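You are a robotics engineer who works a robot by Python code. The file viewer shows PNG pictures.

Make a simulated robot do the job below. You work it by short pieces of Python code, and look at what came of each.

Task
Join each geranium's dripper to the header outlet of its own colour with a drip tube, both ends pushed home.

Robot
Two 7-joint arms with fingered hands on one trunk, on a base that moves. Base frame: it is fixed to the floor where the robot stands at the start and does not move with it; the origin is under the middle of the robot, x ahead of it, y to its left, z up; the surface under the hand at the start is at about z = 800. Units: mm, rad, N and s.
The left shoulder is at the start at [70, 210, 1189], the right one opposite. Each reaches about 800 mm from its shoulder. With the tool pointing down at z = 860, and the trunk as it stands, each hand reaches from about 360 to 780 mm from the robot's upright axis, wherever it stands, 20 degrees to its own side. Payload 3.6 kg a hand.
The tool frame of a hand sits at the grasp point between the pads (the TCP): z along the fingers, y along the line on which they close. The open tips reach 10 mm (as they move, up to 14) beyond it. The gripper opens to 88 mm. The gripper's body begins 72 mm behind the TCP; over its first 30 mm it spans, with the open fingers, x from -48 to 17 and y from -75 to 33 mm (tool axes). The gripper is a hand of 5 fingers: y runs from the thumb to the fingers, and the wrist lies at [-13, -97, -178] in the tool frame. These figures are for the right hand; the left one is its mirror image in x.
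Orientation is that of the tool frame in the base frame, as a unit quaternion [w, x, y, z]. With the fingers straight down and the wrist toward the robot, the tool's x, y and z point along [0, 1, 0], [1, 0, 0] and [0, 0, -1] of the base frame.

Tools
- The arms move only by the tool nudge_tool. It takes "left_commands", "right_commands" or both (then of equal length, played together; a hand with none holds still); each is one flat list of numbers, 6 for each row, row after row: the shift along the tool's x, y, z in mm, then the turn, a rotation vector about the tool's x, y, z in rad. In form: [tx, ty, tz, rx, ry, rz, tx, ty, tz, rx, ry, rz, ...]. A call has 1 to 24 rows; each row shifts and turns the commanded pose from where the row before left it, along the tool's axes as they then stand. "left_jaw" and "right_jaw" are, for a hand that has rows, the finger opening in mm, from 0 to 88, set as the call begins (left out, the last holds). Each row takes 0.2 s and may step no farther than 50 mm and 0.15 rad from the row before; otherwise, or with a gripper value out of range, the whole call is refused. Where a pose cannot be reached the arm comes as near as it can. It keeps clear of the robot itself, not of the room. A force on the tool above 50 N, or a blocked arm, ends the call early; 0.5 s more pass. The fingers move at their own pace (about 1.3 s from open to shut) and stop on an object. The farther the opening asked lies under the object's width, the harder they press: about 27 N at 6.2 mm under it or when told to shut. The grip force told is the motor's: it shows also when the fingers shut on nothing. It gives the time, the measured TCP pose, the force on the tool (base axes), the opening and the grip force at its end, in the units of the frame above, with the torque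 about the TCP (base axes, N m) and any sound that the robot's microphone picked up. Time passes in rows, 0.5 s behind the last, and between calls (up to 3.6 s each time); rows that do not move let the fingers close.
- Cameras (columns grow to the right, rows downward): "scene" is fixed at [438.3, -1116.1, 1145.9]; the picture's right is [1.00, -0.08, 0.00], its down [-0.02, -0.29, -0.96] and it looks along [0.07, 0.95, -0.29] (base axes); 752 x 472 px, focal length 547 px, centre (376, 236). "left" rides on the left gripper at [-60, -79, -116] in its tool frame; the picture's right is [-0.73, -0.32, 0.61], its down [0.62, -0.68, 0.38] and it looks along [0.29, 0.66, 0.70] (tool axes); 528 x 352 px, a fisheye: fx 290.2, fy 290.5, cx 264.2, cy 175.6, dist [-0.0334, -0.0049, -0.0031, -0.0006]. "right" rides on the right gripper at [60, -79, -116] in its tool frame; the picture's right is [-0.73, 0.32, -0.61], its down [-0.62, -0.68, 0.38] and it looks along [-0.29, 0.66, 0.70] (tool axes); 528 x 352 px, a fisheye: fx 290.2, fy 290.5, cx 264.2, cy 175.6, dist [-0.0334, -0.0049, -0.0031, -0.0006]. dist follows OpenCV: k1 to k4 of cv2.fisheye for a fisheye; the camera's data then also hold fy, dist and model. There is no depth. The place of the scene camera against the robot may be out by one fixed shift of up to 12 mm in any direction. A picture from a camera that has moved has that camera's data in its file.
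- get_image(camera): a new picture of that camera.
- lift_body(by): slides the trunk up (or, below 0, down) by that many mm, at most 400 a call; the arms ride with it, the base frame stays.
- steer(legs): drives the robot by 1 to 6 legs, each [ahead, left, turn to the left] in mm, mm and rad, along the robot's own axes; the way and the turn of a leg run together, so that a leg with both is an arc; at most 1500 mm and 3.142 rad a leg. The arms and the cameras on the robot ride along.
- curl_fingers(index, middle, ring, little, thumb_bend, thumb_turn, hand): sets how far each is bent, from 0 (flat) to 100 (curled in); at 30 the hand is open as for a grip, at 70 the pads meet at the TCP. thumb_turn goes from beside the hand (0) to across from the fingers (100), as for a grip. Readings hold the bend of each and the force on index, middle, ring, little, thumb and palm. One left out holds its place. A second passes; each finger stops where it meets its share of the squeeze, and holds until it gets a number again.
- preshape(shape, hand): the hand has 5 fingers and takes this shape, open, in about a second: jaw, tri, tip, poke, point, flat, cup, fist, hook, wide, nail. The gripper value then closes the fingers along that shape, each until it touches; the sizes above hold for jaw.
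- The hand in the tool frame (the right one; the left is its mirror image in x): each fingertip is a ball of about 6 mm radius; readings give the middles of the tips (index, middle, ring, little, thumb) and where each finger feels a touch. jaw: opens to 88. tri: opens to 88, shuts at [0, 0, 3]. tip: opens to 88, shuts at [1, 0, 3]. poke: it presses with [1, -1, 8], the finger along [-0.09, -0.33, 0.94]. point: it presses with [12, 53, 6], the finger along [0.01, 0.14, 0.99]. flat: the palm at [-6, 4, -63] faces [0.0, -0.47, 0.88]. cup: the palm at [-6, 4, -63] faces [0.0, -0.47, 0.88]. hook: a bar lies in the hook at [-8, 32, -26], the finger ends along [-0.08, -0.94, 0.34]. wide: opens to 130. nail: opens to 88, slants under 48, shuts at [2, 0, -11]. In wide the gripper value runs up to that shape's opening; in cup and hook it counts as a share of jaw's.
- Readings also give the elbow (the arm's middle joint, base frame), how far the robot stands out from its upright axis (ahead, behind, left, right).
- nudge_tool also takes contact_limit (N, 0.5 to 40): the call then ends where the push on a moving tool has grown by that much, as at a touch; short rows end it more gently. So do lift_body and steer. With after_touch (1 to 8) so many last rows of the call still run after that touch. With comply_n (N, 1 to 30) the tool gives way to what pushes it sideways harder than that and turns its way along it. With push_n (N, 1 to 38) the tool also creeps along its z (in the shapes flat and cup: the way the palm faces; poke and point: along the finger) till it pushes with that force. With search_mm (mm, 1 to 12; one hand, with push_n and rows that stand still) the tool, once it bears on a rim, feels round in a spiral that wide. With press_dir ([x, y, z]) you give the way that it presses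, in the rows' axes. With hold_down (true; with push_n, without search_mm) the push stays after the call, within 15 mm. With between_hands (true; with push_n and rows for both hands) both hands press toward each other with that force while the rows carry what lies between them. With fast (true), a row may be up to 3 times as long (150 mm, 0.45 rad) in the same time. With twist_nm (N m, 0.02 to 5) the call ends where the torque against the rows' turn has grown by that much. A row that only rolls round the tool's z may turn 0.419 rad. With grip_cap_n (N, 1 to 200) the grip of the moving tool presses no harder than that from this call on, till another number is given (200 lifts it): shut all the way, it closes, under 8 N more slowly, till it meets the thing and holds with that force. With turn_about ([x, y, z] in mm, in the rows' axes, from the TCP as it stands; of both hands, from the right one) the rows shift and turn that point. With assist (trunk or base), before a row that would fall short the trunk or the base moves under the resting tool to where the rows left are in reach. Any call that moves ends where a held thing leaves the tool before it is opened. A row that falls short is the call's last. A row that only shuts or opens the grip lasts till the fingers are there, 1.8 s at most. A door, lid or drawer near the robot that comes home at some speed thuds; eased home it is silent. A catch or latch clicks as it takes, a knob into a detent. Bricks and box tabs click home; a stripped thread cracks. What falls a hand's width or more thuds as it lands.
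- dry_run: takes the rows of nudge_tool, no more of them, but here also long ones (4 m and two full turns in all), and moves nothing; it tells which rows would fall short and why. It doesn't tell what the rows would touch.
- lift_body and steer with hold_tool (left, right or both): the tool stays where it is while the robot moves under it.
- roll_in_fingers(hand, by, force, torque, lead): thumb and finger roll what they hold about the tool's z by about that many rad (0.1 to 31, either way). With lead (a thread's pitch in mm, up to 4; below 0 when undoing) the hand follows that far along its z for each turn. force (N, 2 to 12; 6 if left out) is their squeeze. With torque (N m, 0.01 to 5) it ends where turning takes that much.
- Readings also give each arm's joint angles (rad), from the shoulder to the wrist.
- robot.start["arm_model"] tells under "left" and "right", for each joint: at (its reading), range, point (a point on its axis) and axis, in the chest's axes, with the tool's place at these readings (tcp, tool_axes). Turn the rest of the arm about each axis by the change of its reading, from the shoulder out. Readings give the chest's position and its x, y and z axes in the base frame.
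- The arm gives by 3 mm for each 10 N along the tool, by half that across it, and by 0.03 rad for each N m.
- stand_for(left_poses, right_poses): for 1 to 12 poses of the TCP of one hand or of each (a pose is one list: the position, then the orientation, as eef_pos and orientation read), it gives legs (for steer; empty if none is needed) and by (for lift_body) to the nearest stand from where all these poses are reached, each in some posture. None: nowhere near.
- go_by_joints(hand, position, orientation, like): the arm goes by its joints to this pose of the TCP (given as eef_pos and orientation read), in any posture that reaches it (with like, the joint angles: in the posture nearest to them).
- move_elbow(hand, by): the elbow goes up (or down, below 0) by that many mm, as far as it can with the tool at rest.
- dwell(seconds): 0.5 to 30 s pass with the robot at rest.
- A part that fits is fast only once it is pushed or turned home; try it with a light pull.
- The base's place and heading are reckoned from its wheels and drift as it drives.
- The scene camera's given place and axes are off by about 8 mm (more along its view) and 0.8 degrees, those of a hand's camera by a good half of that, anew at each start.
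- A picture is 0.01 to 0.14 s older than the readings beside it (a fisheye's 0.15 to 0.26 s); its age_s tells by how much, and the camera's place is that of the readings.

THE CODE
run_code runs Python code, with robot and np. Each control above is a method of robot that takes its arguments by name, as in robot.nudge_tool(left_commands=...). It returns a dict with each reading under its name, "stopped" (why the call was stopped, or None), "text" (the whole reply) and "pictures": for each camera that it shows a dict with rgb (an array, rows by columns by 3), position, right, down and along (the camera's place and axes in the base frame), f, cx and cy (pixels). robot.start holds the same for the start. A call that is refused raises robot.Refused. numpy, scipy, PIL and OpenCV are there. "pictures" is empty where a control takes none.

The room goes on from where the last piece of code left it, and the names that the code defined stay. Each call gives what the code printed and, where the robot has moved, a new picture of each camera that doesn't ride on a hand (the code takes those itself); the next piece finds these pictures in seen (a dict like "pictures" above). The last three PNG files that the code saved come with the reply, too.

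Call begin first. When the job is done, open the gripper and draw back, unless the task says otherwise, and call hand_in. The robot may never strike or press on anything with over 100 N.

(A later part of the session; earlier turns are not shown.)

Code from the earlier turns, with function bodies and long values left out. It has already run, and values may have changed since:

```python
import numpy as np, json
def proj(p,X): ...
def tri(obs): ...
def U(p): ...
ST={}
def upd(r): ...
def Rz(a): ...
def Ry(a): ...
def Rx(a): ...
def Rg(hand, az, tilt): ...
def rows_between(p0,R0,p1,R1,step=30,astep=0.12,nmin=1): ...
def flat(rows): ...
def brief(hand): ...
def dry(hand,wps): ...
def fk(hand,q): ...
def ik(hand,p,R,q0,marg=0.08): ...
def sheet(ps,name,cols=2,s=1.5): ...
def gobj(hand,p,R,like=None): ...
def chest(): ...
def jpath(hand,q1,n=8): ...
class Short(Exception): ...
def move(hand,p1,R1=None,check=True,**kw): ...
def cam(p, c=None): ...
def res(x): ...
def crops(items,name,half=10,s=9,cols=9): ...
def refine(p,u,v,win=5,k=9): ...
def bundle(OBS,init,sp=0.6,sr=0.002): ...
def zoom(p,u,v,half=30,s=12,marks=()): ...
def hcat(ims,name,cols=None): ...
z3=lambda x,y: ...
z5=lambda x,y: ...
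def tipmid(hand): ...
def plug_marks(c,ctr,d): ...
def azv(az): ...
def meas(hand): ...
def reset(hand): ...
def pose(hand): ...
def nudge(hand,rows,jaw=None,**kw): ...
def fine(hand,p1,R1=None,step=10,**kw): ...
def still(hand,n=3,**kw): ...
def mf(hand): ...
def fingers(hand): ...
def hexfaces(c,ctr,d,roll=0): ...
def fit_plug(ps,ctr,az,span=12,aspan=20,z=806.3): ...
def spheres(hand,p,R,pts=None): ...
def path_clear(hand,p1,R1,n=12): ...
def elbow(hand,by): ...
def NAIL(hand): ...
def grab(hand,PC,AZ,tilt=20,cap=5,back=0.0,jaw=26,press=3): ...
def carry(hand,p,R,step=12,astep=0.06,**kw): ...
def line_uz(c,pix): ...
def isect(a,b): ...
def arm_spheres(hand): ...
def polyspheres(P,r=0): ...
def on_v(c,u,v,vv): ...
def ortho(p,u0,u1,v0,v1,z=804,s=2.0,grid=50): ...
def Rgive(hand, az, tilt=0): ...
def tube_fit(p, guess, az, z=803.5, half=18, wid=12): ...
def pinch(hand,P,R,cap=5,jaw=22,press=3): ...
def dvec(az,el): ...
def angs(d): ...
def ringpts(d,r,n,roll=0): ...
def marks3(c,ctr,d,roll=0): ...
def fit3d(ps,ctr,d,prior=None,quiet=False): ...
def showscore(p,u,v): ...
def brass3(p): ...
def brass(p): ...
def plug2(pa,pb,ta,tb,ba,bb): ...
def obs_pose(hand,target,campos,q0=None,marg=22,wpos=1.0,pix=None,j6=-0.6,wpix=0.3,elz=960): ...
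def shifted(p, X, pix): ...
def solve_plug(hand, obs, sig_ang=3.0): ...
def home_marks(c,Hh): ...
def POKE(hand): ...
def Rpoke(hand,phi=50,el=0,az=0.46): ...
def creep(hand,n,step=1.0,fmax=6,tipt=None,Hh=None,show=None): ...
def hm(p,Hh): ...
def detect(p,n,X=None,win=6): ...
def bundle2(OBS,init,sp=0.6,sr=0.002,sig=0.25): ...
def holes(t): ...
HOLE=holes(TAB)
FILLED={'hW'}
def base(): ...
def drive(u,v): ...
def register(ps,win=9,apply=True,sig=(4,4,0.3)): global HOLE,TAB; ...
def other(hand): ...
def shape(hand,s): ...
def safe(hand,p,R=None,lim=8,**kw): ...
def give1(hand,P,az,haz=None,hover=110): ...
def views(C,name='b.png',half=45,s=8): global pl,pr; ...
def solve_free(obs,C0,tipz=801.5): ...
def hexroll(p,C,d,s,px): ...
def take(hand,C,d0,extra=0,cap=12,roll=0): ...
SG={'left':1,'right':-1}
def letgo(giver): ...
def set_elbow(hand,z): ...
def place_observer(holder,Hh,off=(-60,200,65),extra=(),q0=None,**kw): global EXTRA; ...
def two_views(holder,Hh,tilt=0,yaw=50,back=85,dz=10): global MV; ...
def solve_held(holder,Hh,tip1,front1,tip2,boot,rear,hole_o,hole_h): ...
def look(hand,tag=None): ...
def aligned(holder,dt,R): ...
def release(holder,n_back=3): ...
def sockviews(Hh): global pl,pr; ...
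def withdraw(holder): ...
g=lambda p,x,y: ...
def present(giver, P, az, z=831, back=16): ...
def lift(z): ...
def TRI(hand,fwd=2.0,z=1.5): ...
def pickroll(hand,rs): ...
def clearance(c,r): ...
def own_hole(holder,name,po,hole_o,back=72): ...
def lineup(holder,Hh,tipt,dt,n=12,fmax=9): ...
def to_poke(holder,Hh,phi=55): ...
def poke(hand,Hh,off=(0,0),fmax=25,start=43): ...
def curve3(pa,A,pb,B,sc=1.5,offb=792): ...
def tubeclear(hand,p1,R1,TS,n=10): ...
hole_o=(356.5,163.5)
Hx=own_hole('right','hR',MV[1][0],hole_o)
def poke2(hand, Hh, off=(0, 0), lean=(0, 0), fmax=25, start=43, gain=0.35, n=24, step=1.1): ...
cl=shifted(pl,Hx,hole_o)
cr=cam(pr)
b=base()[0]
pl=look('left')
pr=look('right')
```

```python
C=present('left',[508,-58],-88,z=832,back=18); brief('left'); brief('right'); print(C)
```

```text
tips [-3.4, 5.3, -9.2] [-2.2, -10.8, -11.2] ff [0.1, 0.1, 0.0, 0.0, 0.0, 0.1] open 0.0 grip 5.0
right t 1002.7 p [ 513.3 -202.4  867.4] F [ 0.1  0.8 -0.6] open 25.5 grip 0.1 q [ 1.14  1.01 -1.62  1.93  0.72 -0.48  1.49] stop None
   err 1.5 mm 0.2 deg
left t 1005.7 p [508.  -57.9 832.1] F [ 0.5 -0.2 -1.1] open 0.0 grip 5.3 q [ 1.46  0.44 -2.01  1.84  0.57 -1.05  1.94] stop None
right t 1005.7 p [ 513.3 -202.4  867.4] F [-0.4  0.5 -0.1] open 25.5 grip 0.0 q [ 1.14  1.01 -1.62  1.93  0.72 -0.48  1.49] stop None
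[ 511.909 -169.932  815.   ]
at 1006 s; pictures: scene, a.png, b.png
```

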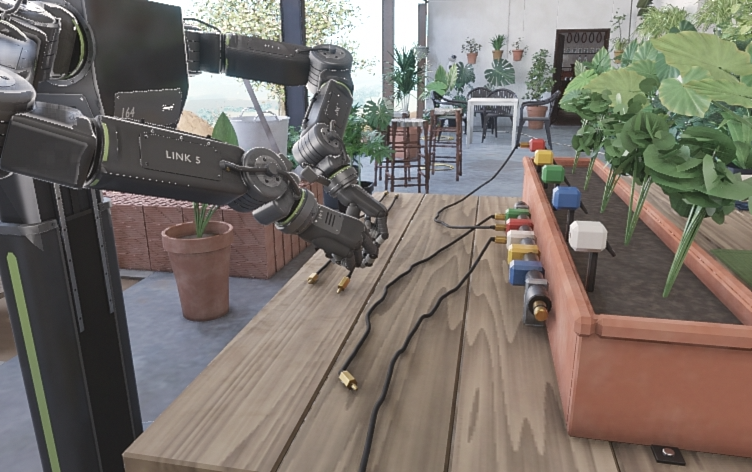

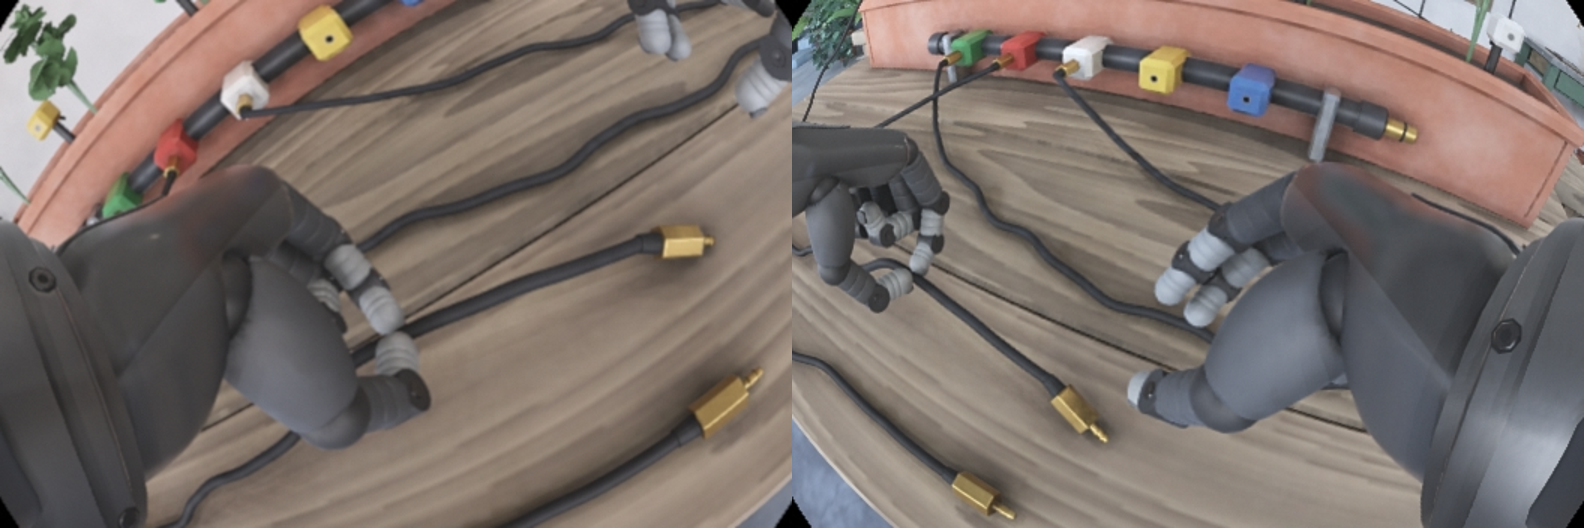

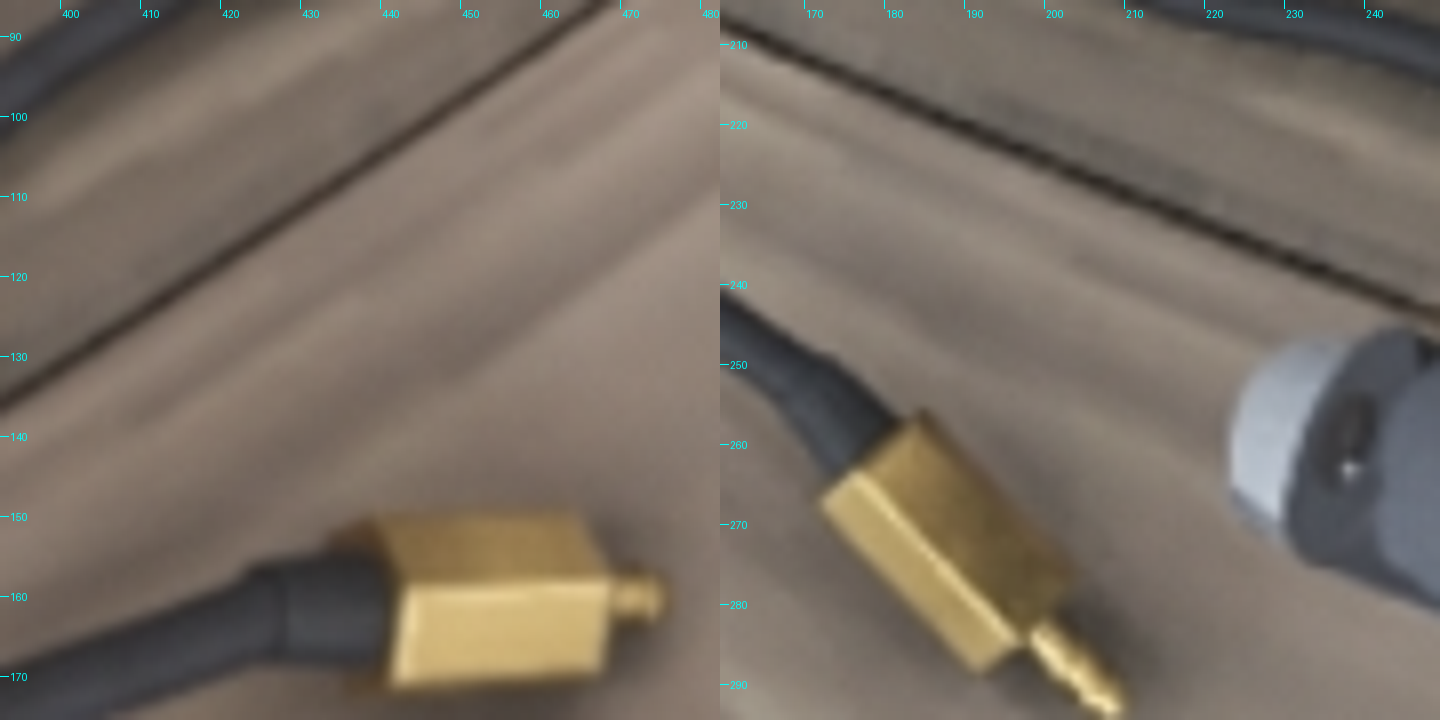

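```python
C,d0=solve_free([(pl,21,(475,160.1)),(pl,-18.5,(424.8,162.4)),(pl,-10,(438.1,160.8)),(pr,21,(209.3,293.5)),(pr,-18.5,(170.8,252.6)),(pr,-10,(178.5,261.1))],C)
rs=[hexroll(pl,C,d0,-10,(443.1,158.6)),hexroll(pr,C,d0,-10,(176.4,263.3))]; print(rs); rho=pickroll('right',rs); print(rho)
```

```text
C [ 494.  -165.4  808.9] az/el [-107.8  -23.8] res [ 0.4 -0.4  0.5 -0.5 -0.8  0.6  0.1  0.3 -0.4 -0.4  0.1  0.2 -0.7]
[(np.float64(54.0), np.float64(0.2)), (np.float64(58.0), np.float64(0.3))]
corner at -4, roll 26
25.0
at 1006 s; pictures: none, as the robot has not moved
```

```python
fine('left',pose('left')[0]+[0,0,7],step=3); fine('left',pose('left')[0]+[-4,12,0],step=3); upd(robot.dwell(seconds=3)); views(C+[0,10,5])
```

```text
at 1011 s; pictures: scene, a.png, b.png
```

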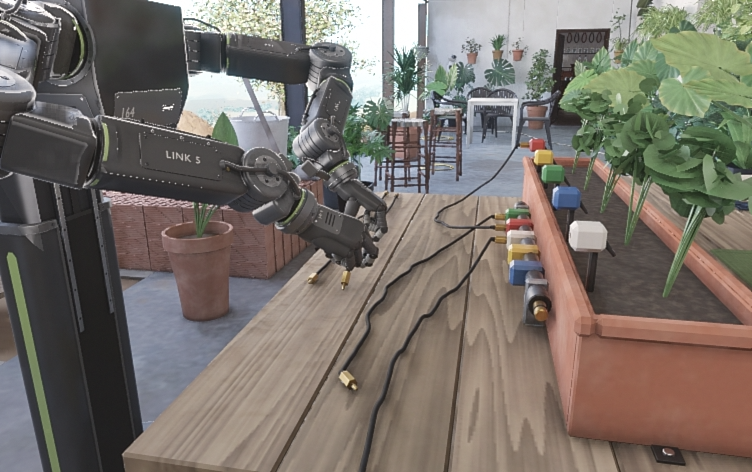

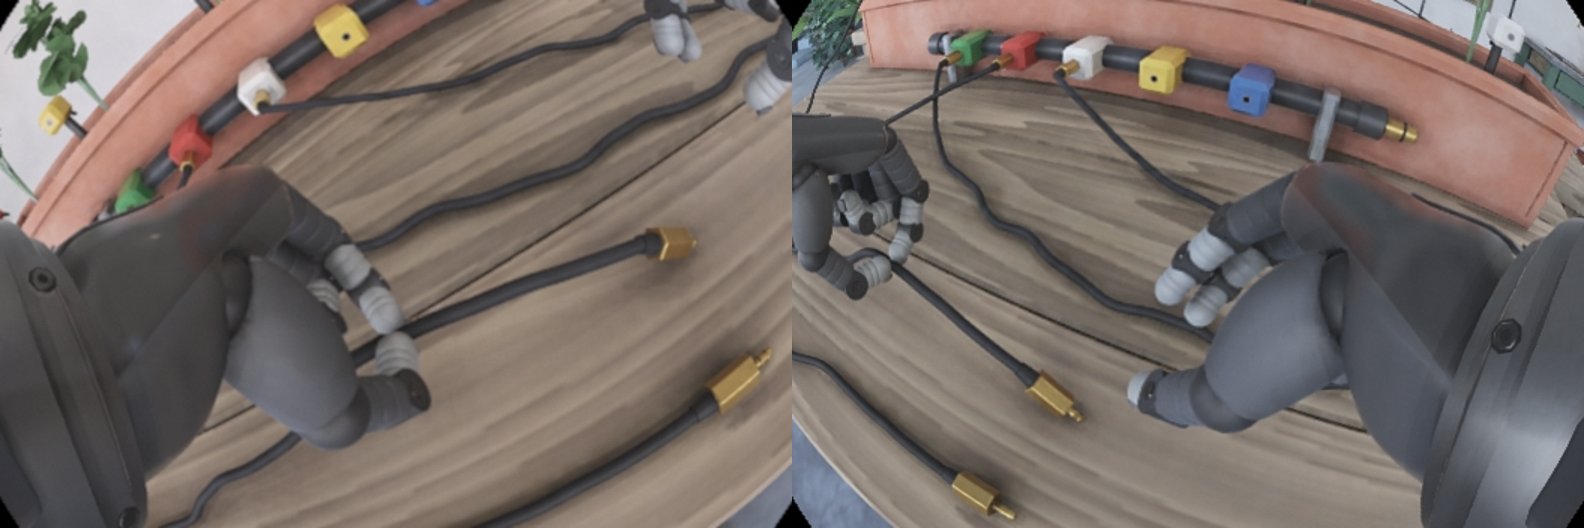

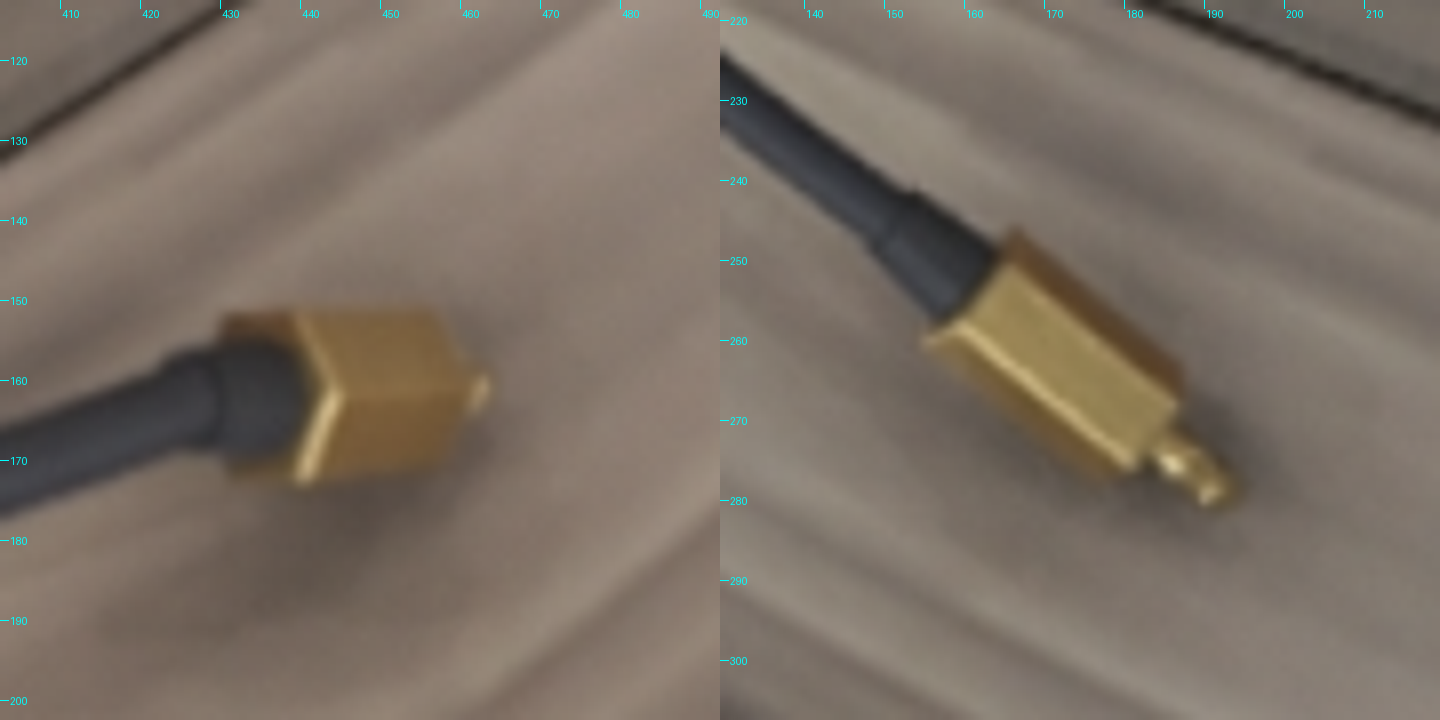

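```python
C,d0=solve_free([(pl,21,(462.3,161.5)),(pl,-18.5,(426,162.8)),(pl,-10,(435.6,162.3)),(pr,21,(193,279)),(pr,-18.5,(151.1,245.3)),(pr,-10,(160.8,253.4))],C)
rs=[hexroll(pl,C,d0,-10,(444.6,162.3)),hexroll(pr,C,d0,-10,(159.1,258.1)),hexroll(pr,C,d0,-10,(165.1,250.3))]; print(rs); rho=pickroll('right',rs); print(rho)
take('right',C,d0,extra=4,roll=rho); views(C+[0,0,8])
```

```text
C [ 493.6 -152.3  813.2] az/el [-92.7 -39.4] res [-0.2 -0.6  0.3 -0.2 -0.4 -0.1  0.3  0.9 -0.3 -0.1 -0.7 -0.3 -1. ]
[(np.float64(16.0), np.float64(0.2)), (np.float64(12.0), np.float64(0.2)), (np.float64(14.0), np.float64(0.1))]
corner at 14, roll -16
-12.0
stopped stopped in row 11 (right hand): the force on the tool changed by as much as was asked; the commanded pose now lies on the row's line, as far along as the tool got
right t 1015.6 p [ 493.1 -151.7  816.7] F [-0.2 -0.5  0.9] open 25.9 grip 0.0 q [ 1.14  0.84 -1.7   1.81  0.84 -0.51  1.46] stop stopped in row 11 (right hand): the force on the tool changed by as much as was asked; the commanded pose now lies on the row's line, as far along as the tool got
Traceback (most recent call last):
  File "code129", line 3, in <module>
    take('right',C,d0,extra=4,roll=rho); views(C+[0,0,8])
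    ~~~~^^^^^^^^^^^^^^^^^^^^^^^^^^^^^^^
  File "code77", line 9, in take
    if r['stopped']: raise Short('touched')
                     ^^^^^^^^^^^^^^^^^^^^^^
Short: touched
at 1016 s; pictures: scene
```

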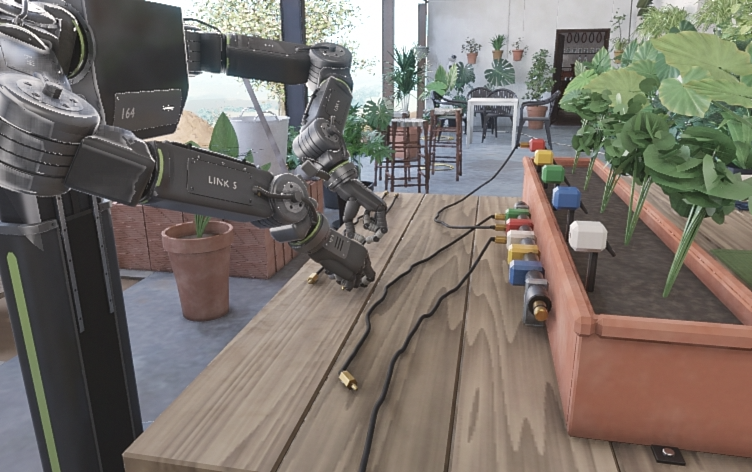

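```python
still('right',3); fingers('right'); print(ST.get('right_touch'),ST['right_fingertips'],mf('right'))
P,R=pose('right'); print([(P+R@np.array(t)).round(1) for t in ST['right_fingertips']], C-R@TRI('right'))
views(C)
```

```text
tips [7.5, 19.4, 4.1] [0.4, -19.7, 3.5] ff [0.1, 1.0, 0.0, 0.0, 0.1, 0.0] open 25.9 grip 0.0
[None, [-11.4, 18.0, 9.4], None, None, None] [[7.5, 19.4, 4.1], [-7.1, 19.7, 2.7], [-21.0, -6.2, -46.6], [-30.7, -5.0, -51.7], [0.4, -19.7, 3.5]] [-0.06 -0.18  0.96]
[array([ 511.6, -141.5,  814.6]), array([ 511.9, -154.2,  807.3]), array([ 495. , -195.9,  843. ]), array([ 496.9, -206.6,  841.3]), array([ 473.1, -151. ,  817.3])] [ 493.866 -151.517  815.602]
at 1016 s; pictures: scene, a.png, b.png
```

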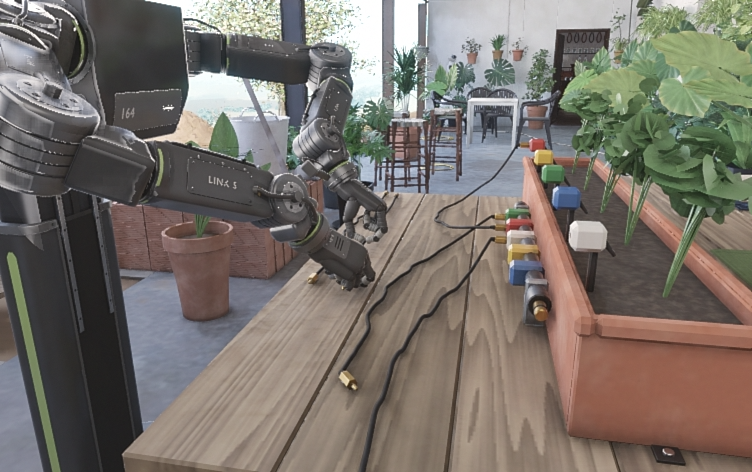

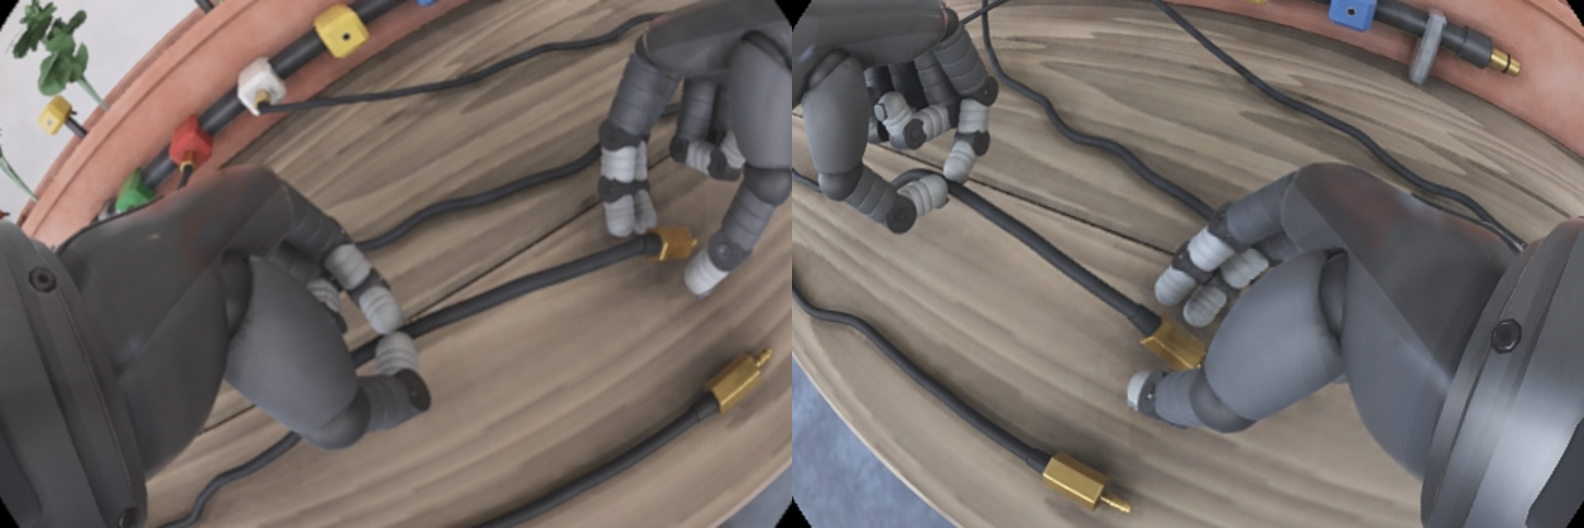

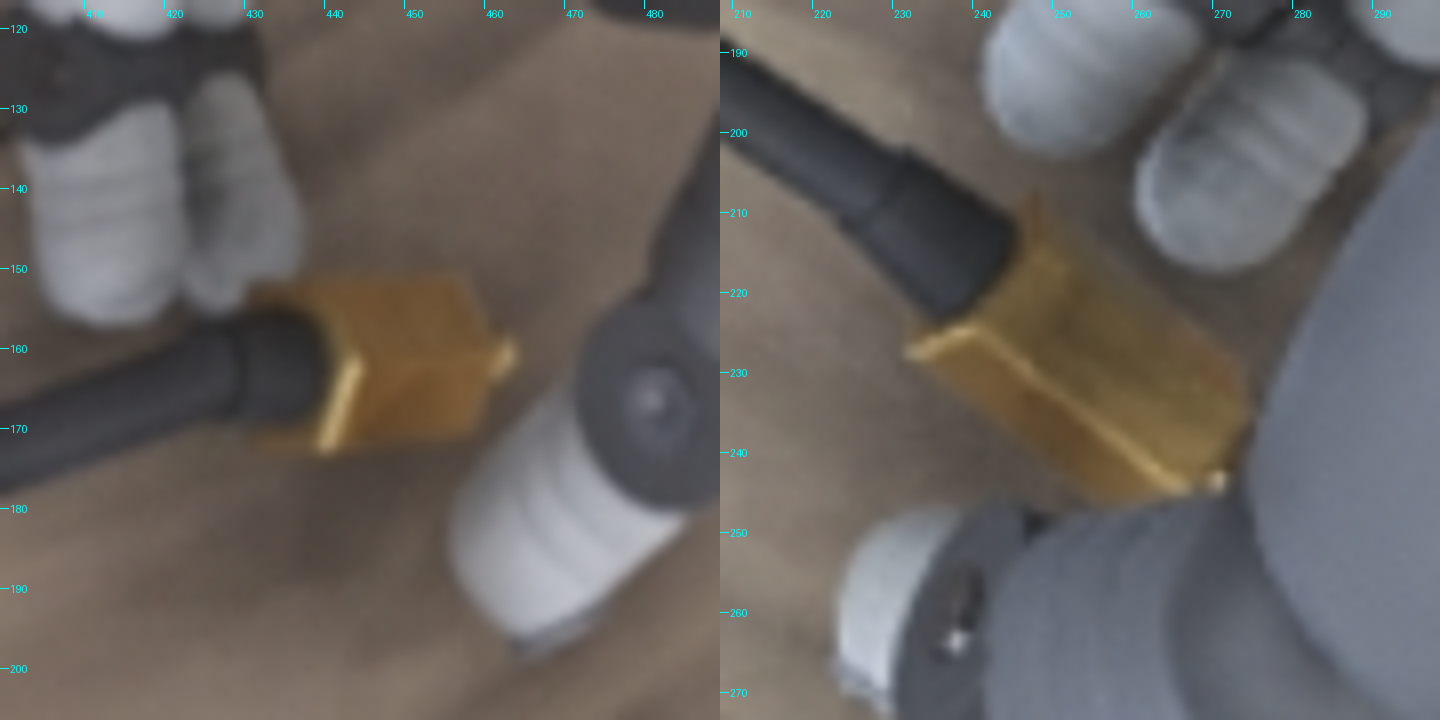

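```python
def shut(hand,cap=12):
    r=still(hand,10,jaw=0,grip_cap_n=cap); fingers(hand); print(r[hand+'_fingertips'][1],r.get(hand+'_touch'))
    fine(hand,pose(hand)[0]+[0,0,8],step=4); r=still(hand,4); fingers(hand); print(r.get(hand+'_touch'))
shut('right'); views(C+[0,0,8])
```

```text
tips [7.9, 7.6, 5.2] [0.0, -10.6, 3.1] ff [6.8, 5.4, 0.0, 0.1, 12.3, 0.0] open 4.6 grip 11.9
[-7.6, 9.3, 3.1] [[8.4, 4.9, 4.8], [-6.1, 6.2, 3.4], None, None, [-0.2, -7.8, 2.5]]
  tips [7.9, 7.6, 5.2] [0.0, -10.6, 3.1] ff [6.7, 5.5, 0.0, 0.0, 12.4, 0.0] open 4.5 grip 12.0
[[7.6, 5.2, 4.2], [-7.0, 5.1, 3.4], None, None, [0.4, -7.3, 2.0]]
at 1021 s; pictures: scene, a.png, b.png
```

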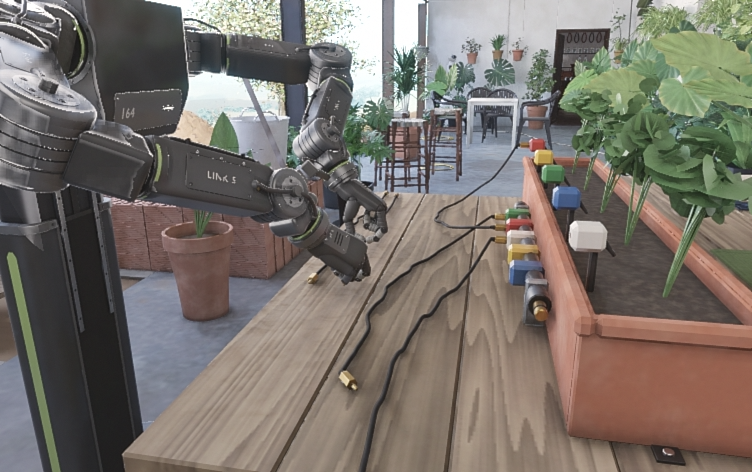

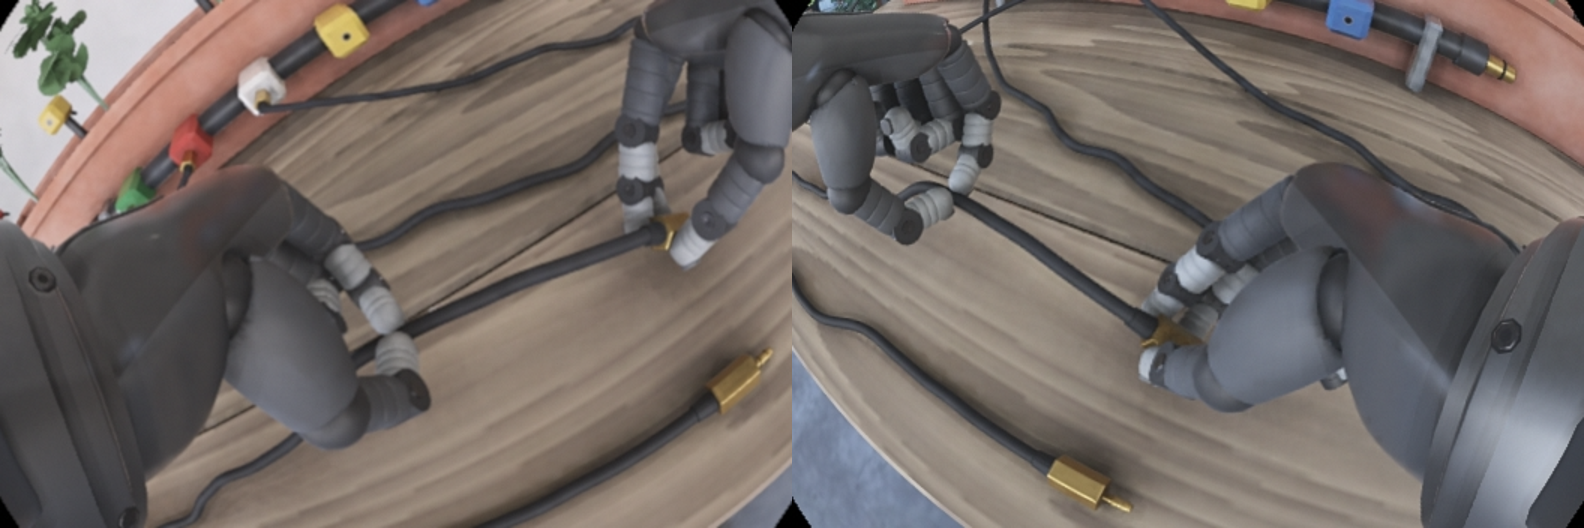

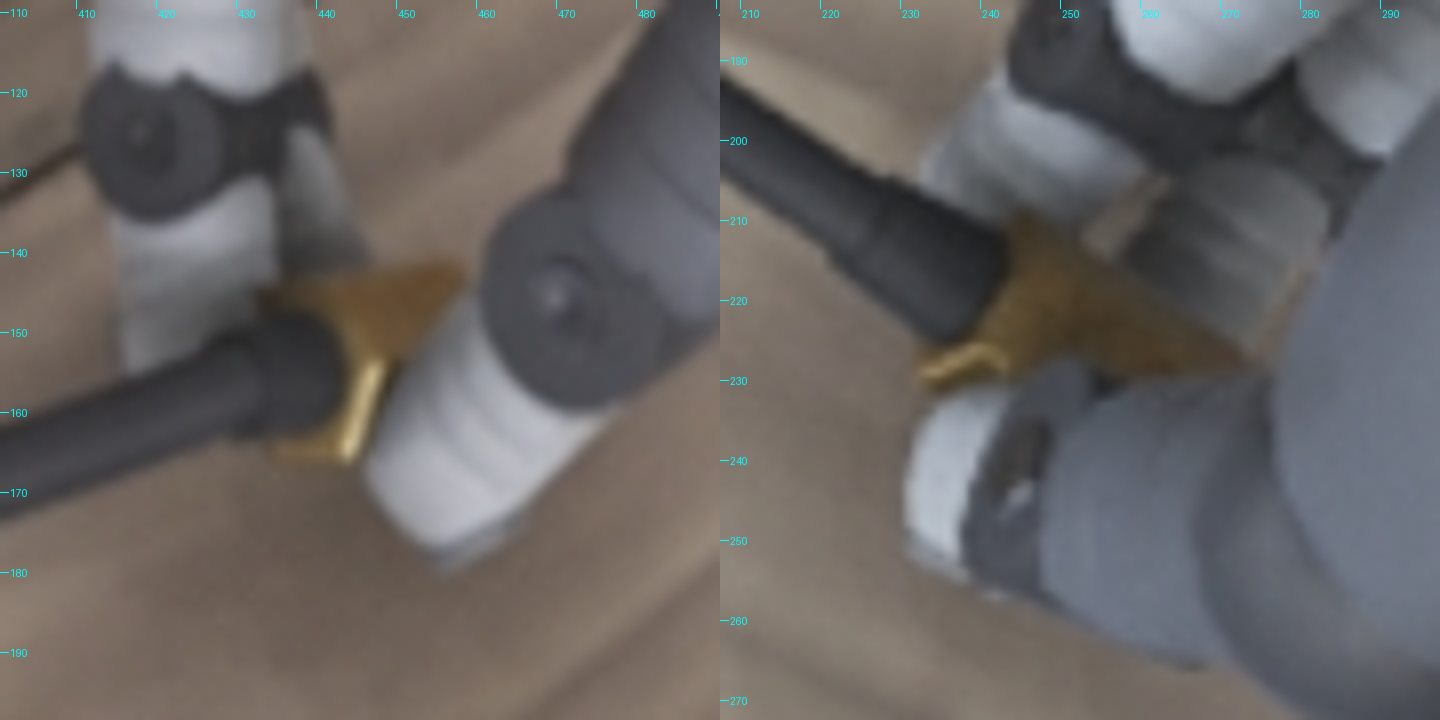

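```python
letgo('left'); b=base()[0]
move('left',[b[0]+490,b[1]+230,960],Rg('left',45,10),quiet=True); set_elbow('left',1070)
carry('right',[500,-155,865],Rg('right',-75,-15),quiet=True)
carry('right',[500,-145,875],Rg('right',-45,0),quiet=True)
set_elbow('right',1050)
drive(130,-86); fingers('right'); brief('right')
carry('right',[640,-115,872],Rg('right',-15,4),quiet=True)
pl=look('left'); pr=look('right'); register([pl,pr]); sheet([pl,pr],'a.png',2,1.5); print(HOLE['hY']); brief('right'); brief('left')
```

```text
elbow [ 186.  398. 1067.] [ 0.65  1.08 -0.62  2.13  1.12 -1.2  -0.02] None
  tips [6.8, 7.7, 4.5] [0.2, -11.6, 3.1] ff [7.8, 4.8, 0.0, 0.0, 12.6, 0.0] open 4.6 grip 11.7
  tips [8.7, 6.7, 4.1] [-0.5, -11.1, 3.4] ff [6.9, 5.5, 0.1, 0.0, 12.4, 0.0] open 4.7 grip 12.1
elbow [ 285. -469. 1051.] [ 0.99  0.73 -1.26  1.91  0.92 -1.01  0.37] None
base [134.6 -85.3] -0.001 None
  tips [8.7, 6.7, 4.1] [0.0, -11.2, 3.0] ff [7.0, 5.0, 0.1, 0.0, 12.1, 0.0] open 4.3 grip 12.1
right t 1039.1 p [ 636.6 -156.7  875.3] F [0.2 0.6 0. ] open 4.3 grip 12.1 q [ 0.99  0.73 -1.26  1.91  0.92 -1.01  0.37] stop None
  tips [7.6, 6.7, 3.3] [-1.0, -11.2, 2.9] ff [6.9, 5.1, 0.1, 0.1, 12.4, 0.0] open 4.4 grip 12.1
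register ['hY', 'dG'] shift [ 1.59 -2.57 -0.03] res 1.0
[752.489 -92.855 850.2  ]
right t 1041.2 p [ 639.5 -115.9  872.3] F [ 1.  -0.2  0.6] open 4.4 grip 12.1 q [ 1.07  0.61 -1.31  1.72  1.28 -0.95 -0.32] stop None
left t 1041.2 p [622.1 144.1 960.6] F [ 0.2  0.9 -0.1] open 36.7 grip 0.1 q [ 0.65  1.08 -0.62  2.13  1.12 -1.2  -0.02] stop None
at 1041 s; pictures: scene, a.png
```

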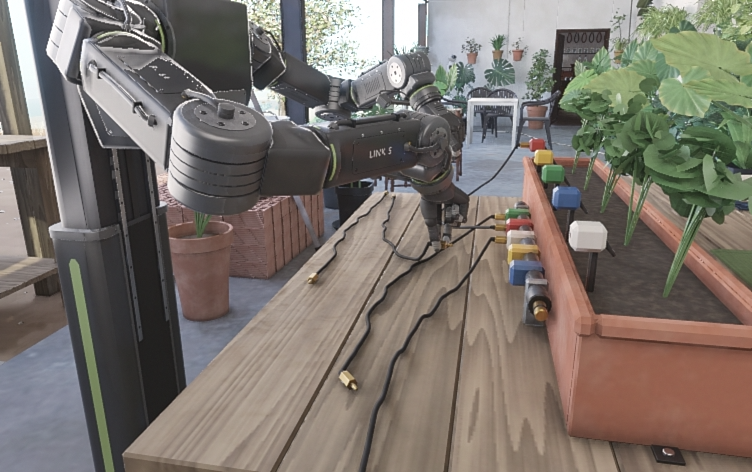

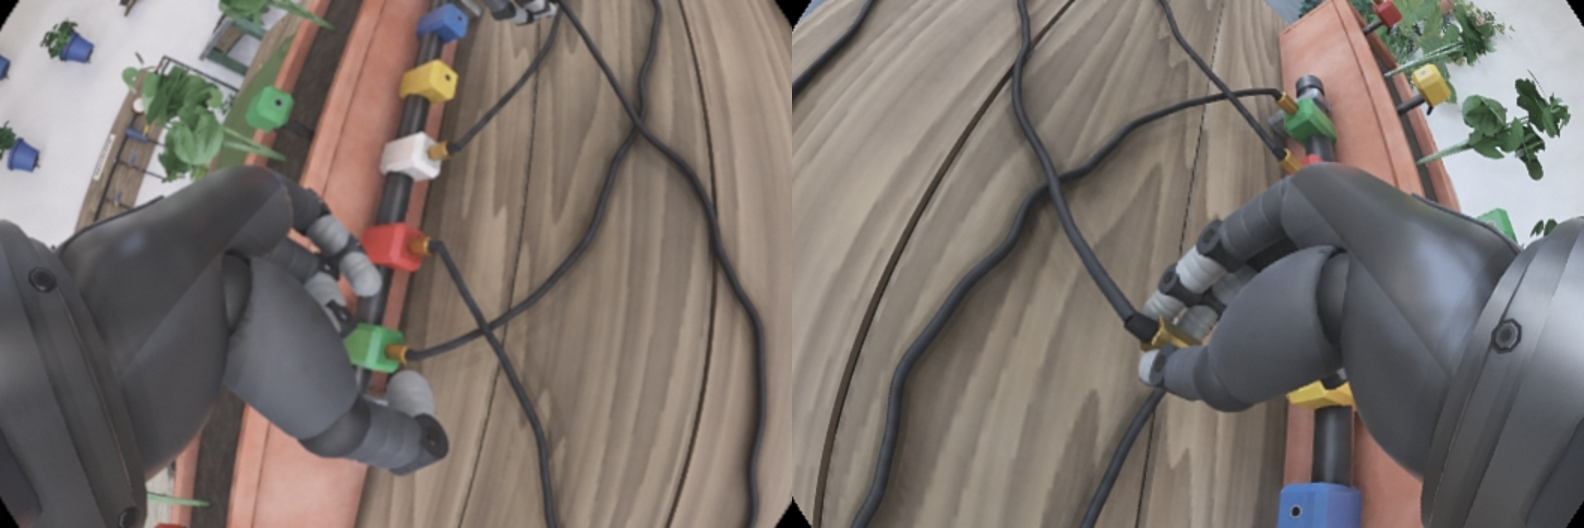

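```python
Hh=HOLE['hY']
p,R=place_observer('right',Hh)
move('left',p,R,quiet=True); brief('left')
two_views('right',Hh,tilt=4,back=90)
```

```text
obs left tcp [752.   4. 917.] cam-target [-87. 217.  73.] uv [356. 164.] elbow [406. 260. 986.] q [ 0.71  0.51 -0.62  1.28  1.92 -0.96 -1.88] pen 2
(20, 77) every row is in reach
left t 1043.9 p [751.4   4.1 915.2] F [ 0.9 -0.1 -0.6] open 36.7 grip 0.0 q [ 0.69  0.5  -0.58  1.3   1.88 -0.98 -1.87] stop None
hole in observer [351.2 170.9]
hole in observer [351.2 171. ]
right t 1052.1 p [702.9 -92.3 851.9] F [ 0.2 -0.2 -0.6] open 3.9 grip 12.2 q [ 1.44  0.35 -1.86  1.2   2.11 -0.74 -1.05] stop None
  tips [7.3, 8.7, 4.4] [-0.7, -10.8, 3.1] ff [7.4, 5.4, 0.0, 0.0, 12.7, 0.0] open 3.9 grip 12.2
at 1052 s; pictures: scene, b.png, a.png
```

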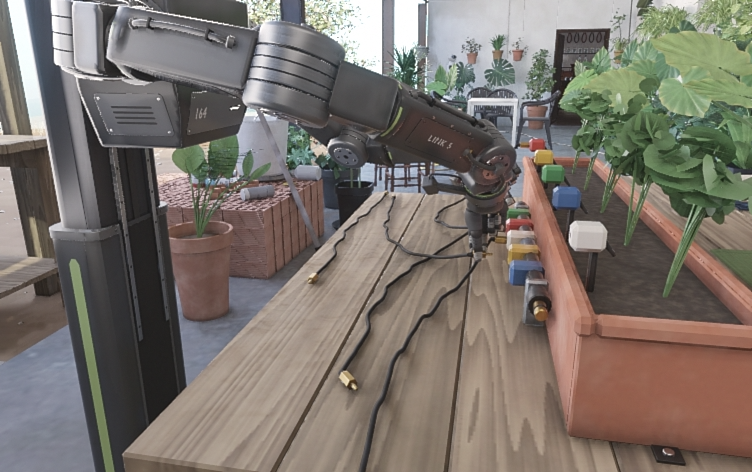

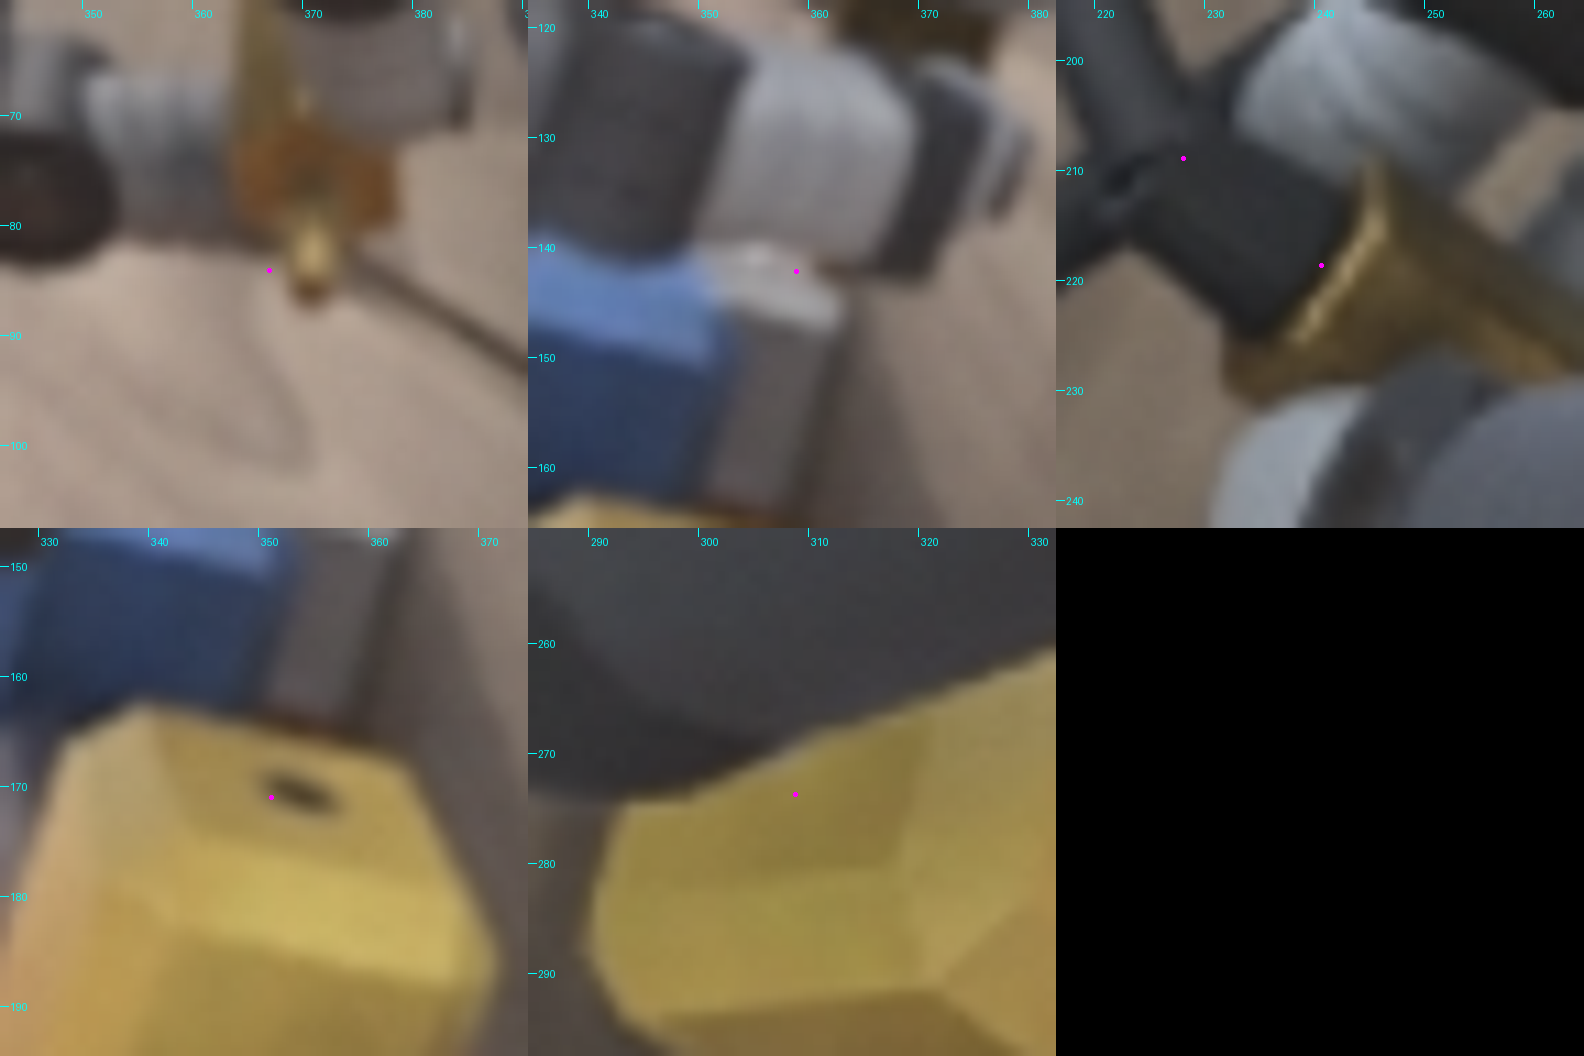

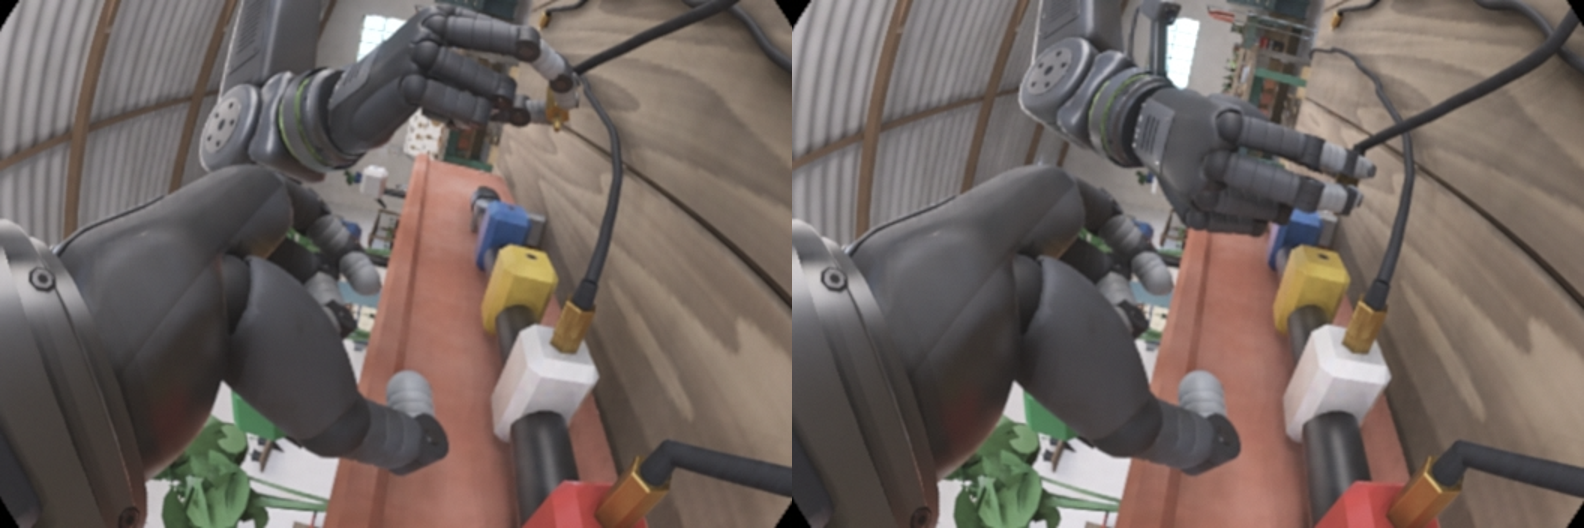

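```python
def view2(holder,Hh,yaw=15,tilt=4,back=55):
    s=SG[holder]; ob=other(holder)
    safe(holder,Hh+[-back,0,5],Rg(holder,-s*yaw,tilt),lim=0,step=12,astep=0.08,quiet=True); still(holder,4)
    po=look(ob); ph=look(holder); P,R=pose(holder); MV[1]=(po,ph,P,R); C=P+R@TRI(holder); d=s*R[:,0]
    hcat([zoom(po,*proj(cam(po),C+21*d),half=24,s=11,marks=[proj(cam(po),C+21*d)]),zoom(ph,*proj(cam(ph),C-10*d),half=24,s=11,marks=[proj(cam(ph),C-10*d),proj(cam(ph),C-18.5*d)]),zoom(po,*proj(cam(po),Hh),half=24,s=11,marks=[proj(cam(po),Hh)])],'b.png',3)
view2('right',Hh)
```

```text
at 1054 s; pictures: scene, b.png
```

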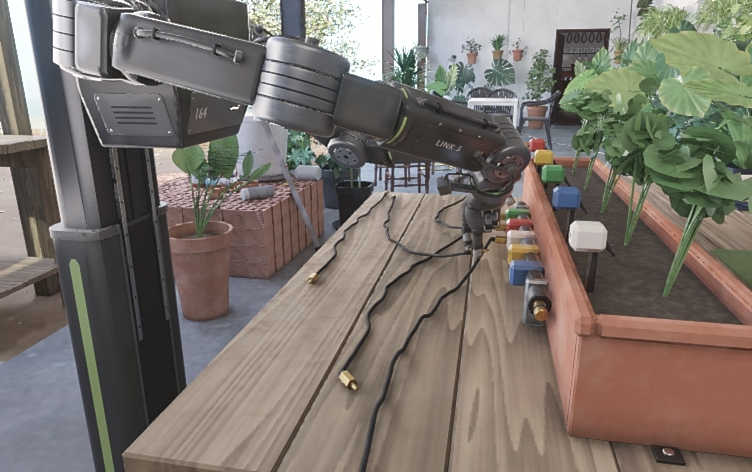

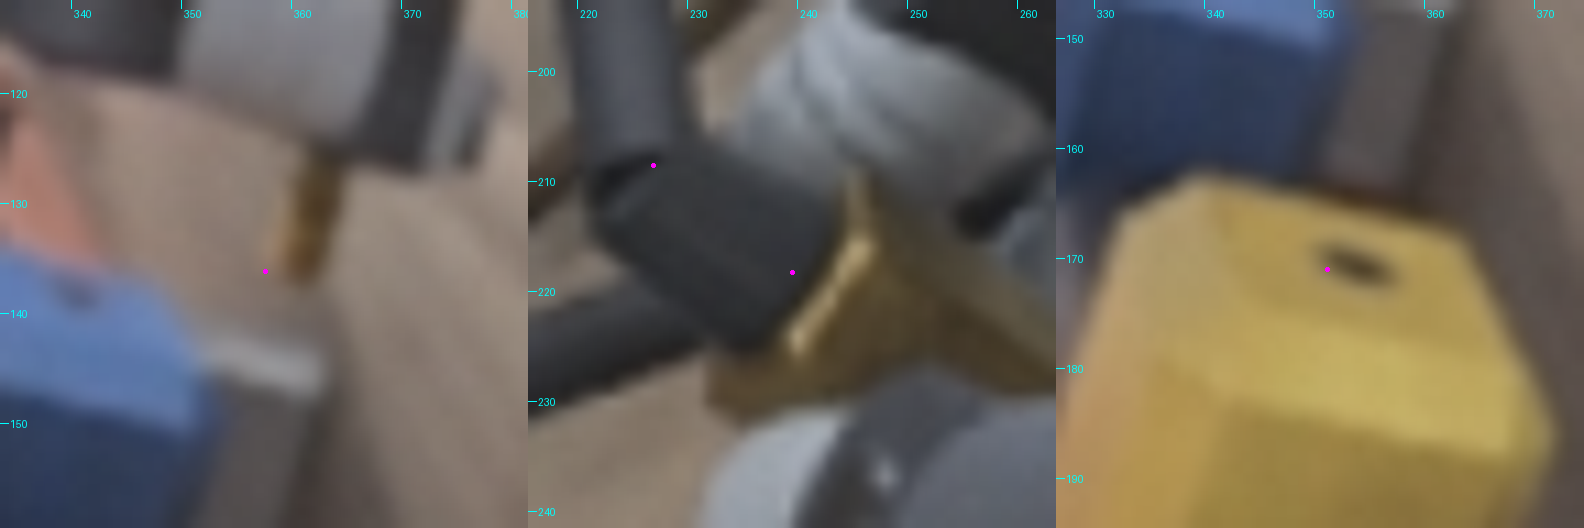

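```python
hole_o=(353.95,170.75)
safe('right',Hh+[-72,0,3],Rg('right',0,4),lim=0,step=12,astep=0.08,quiet=True)
Hx=own_hole('right','hY',MV[1][0],hole_o)
tipt,dt,co=solve_held('right',Hx,(370.8,86.1),(371.2,76.1),(360.4,137.2),(225.7,209.7),(238.5,218.7),hole_o,None)
```

```text
hole by both [-1.3  4.   0.3] [0.9 0.9]
in tool: C [-2.9 -0.1  4.2] tip [-23.8  -1.6   3.2] yaw/pitch [-4.  -2.5] res [-0.5 -0.1  0.4 -0.6  0.6  0.1  0.3  0.9  0.5 -0.4]
observer shift [1.1 0.  1.3] own shift [0. 0. 0.] meas-est [ 0.1 -0.1  0.7]
at 1057 s; pictures: scene
```

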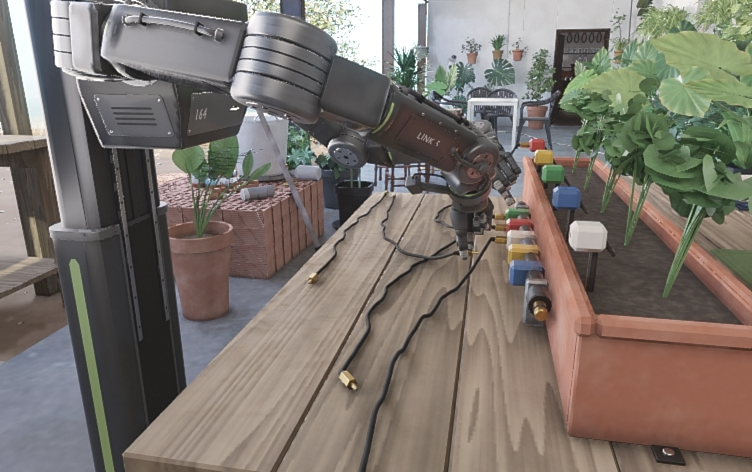

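```python
lineup('right',Hx,tipt,dt,n=12,fmax=7); sockviews(Hx)
```

```text
meas [-3.  -0.6 -0.2] F [ 0.3  0.4 -0.4] ff [ 8.1  5.1 13. ] tips [-7.9, 8.5, 3.1] [-0.4, -10.0, 2.3] 
meas [-1.9  0.1 -0.3] F [ 0.4  0.  -0.6] ff [ 8.   5.1 13. ] tips [-7.9, 8.5, 3.1] [-0.4, -10.0, 2.3] 
meas [ 0.  -0.7  0.9] F [-1.2 -0.3 -0.3] ff [ 8.2  4.8 12.9] tips [-7.9, 8.5, 3.1] [-0.4, -10.0, 2.3] 
meas [-0.3  0.2  0.9] F [-3.2 -0.4 -0. ] ff [ 7.7  4.9 12.8] tips [-7.9, 8.5, 3.1] [0.3, -11.0, 3.0] 
meas [ 1.1 -0.1 -0.5] F [-6.5 -0.6 -0.2] ff [ 7.8  5.2 12.7] tips [-7.9, 8.5, 3.1] [0.0, -10.1, 2.5] 
meas [ 1.4  0.4 -0.1] F [-8.3 -0.1  0.1] ff [ 7.7  5.2 12.6] tips [-7.9, 8.5, 3.1] [1.7, -10.2, 3.5]
at 1065 s; pictures: scene, a.png, b.png
```

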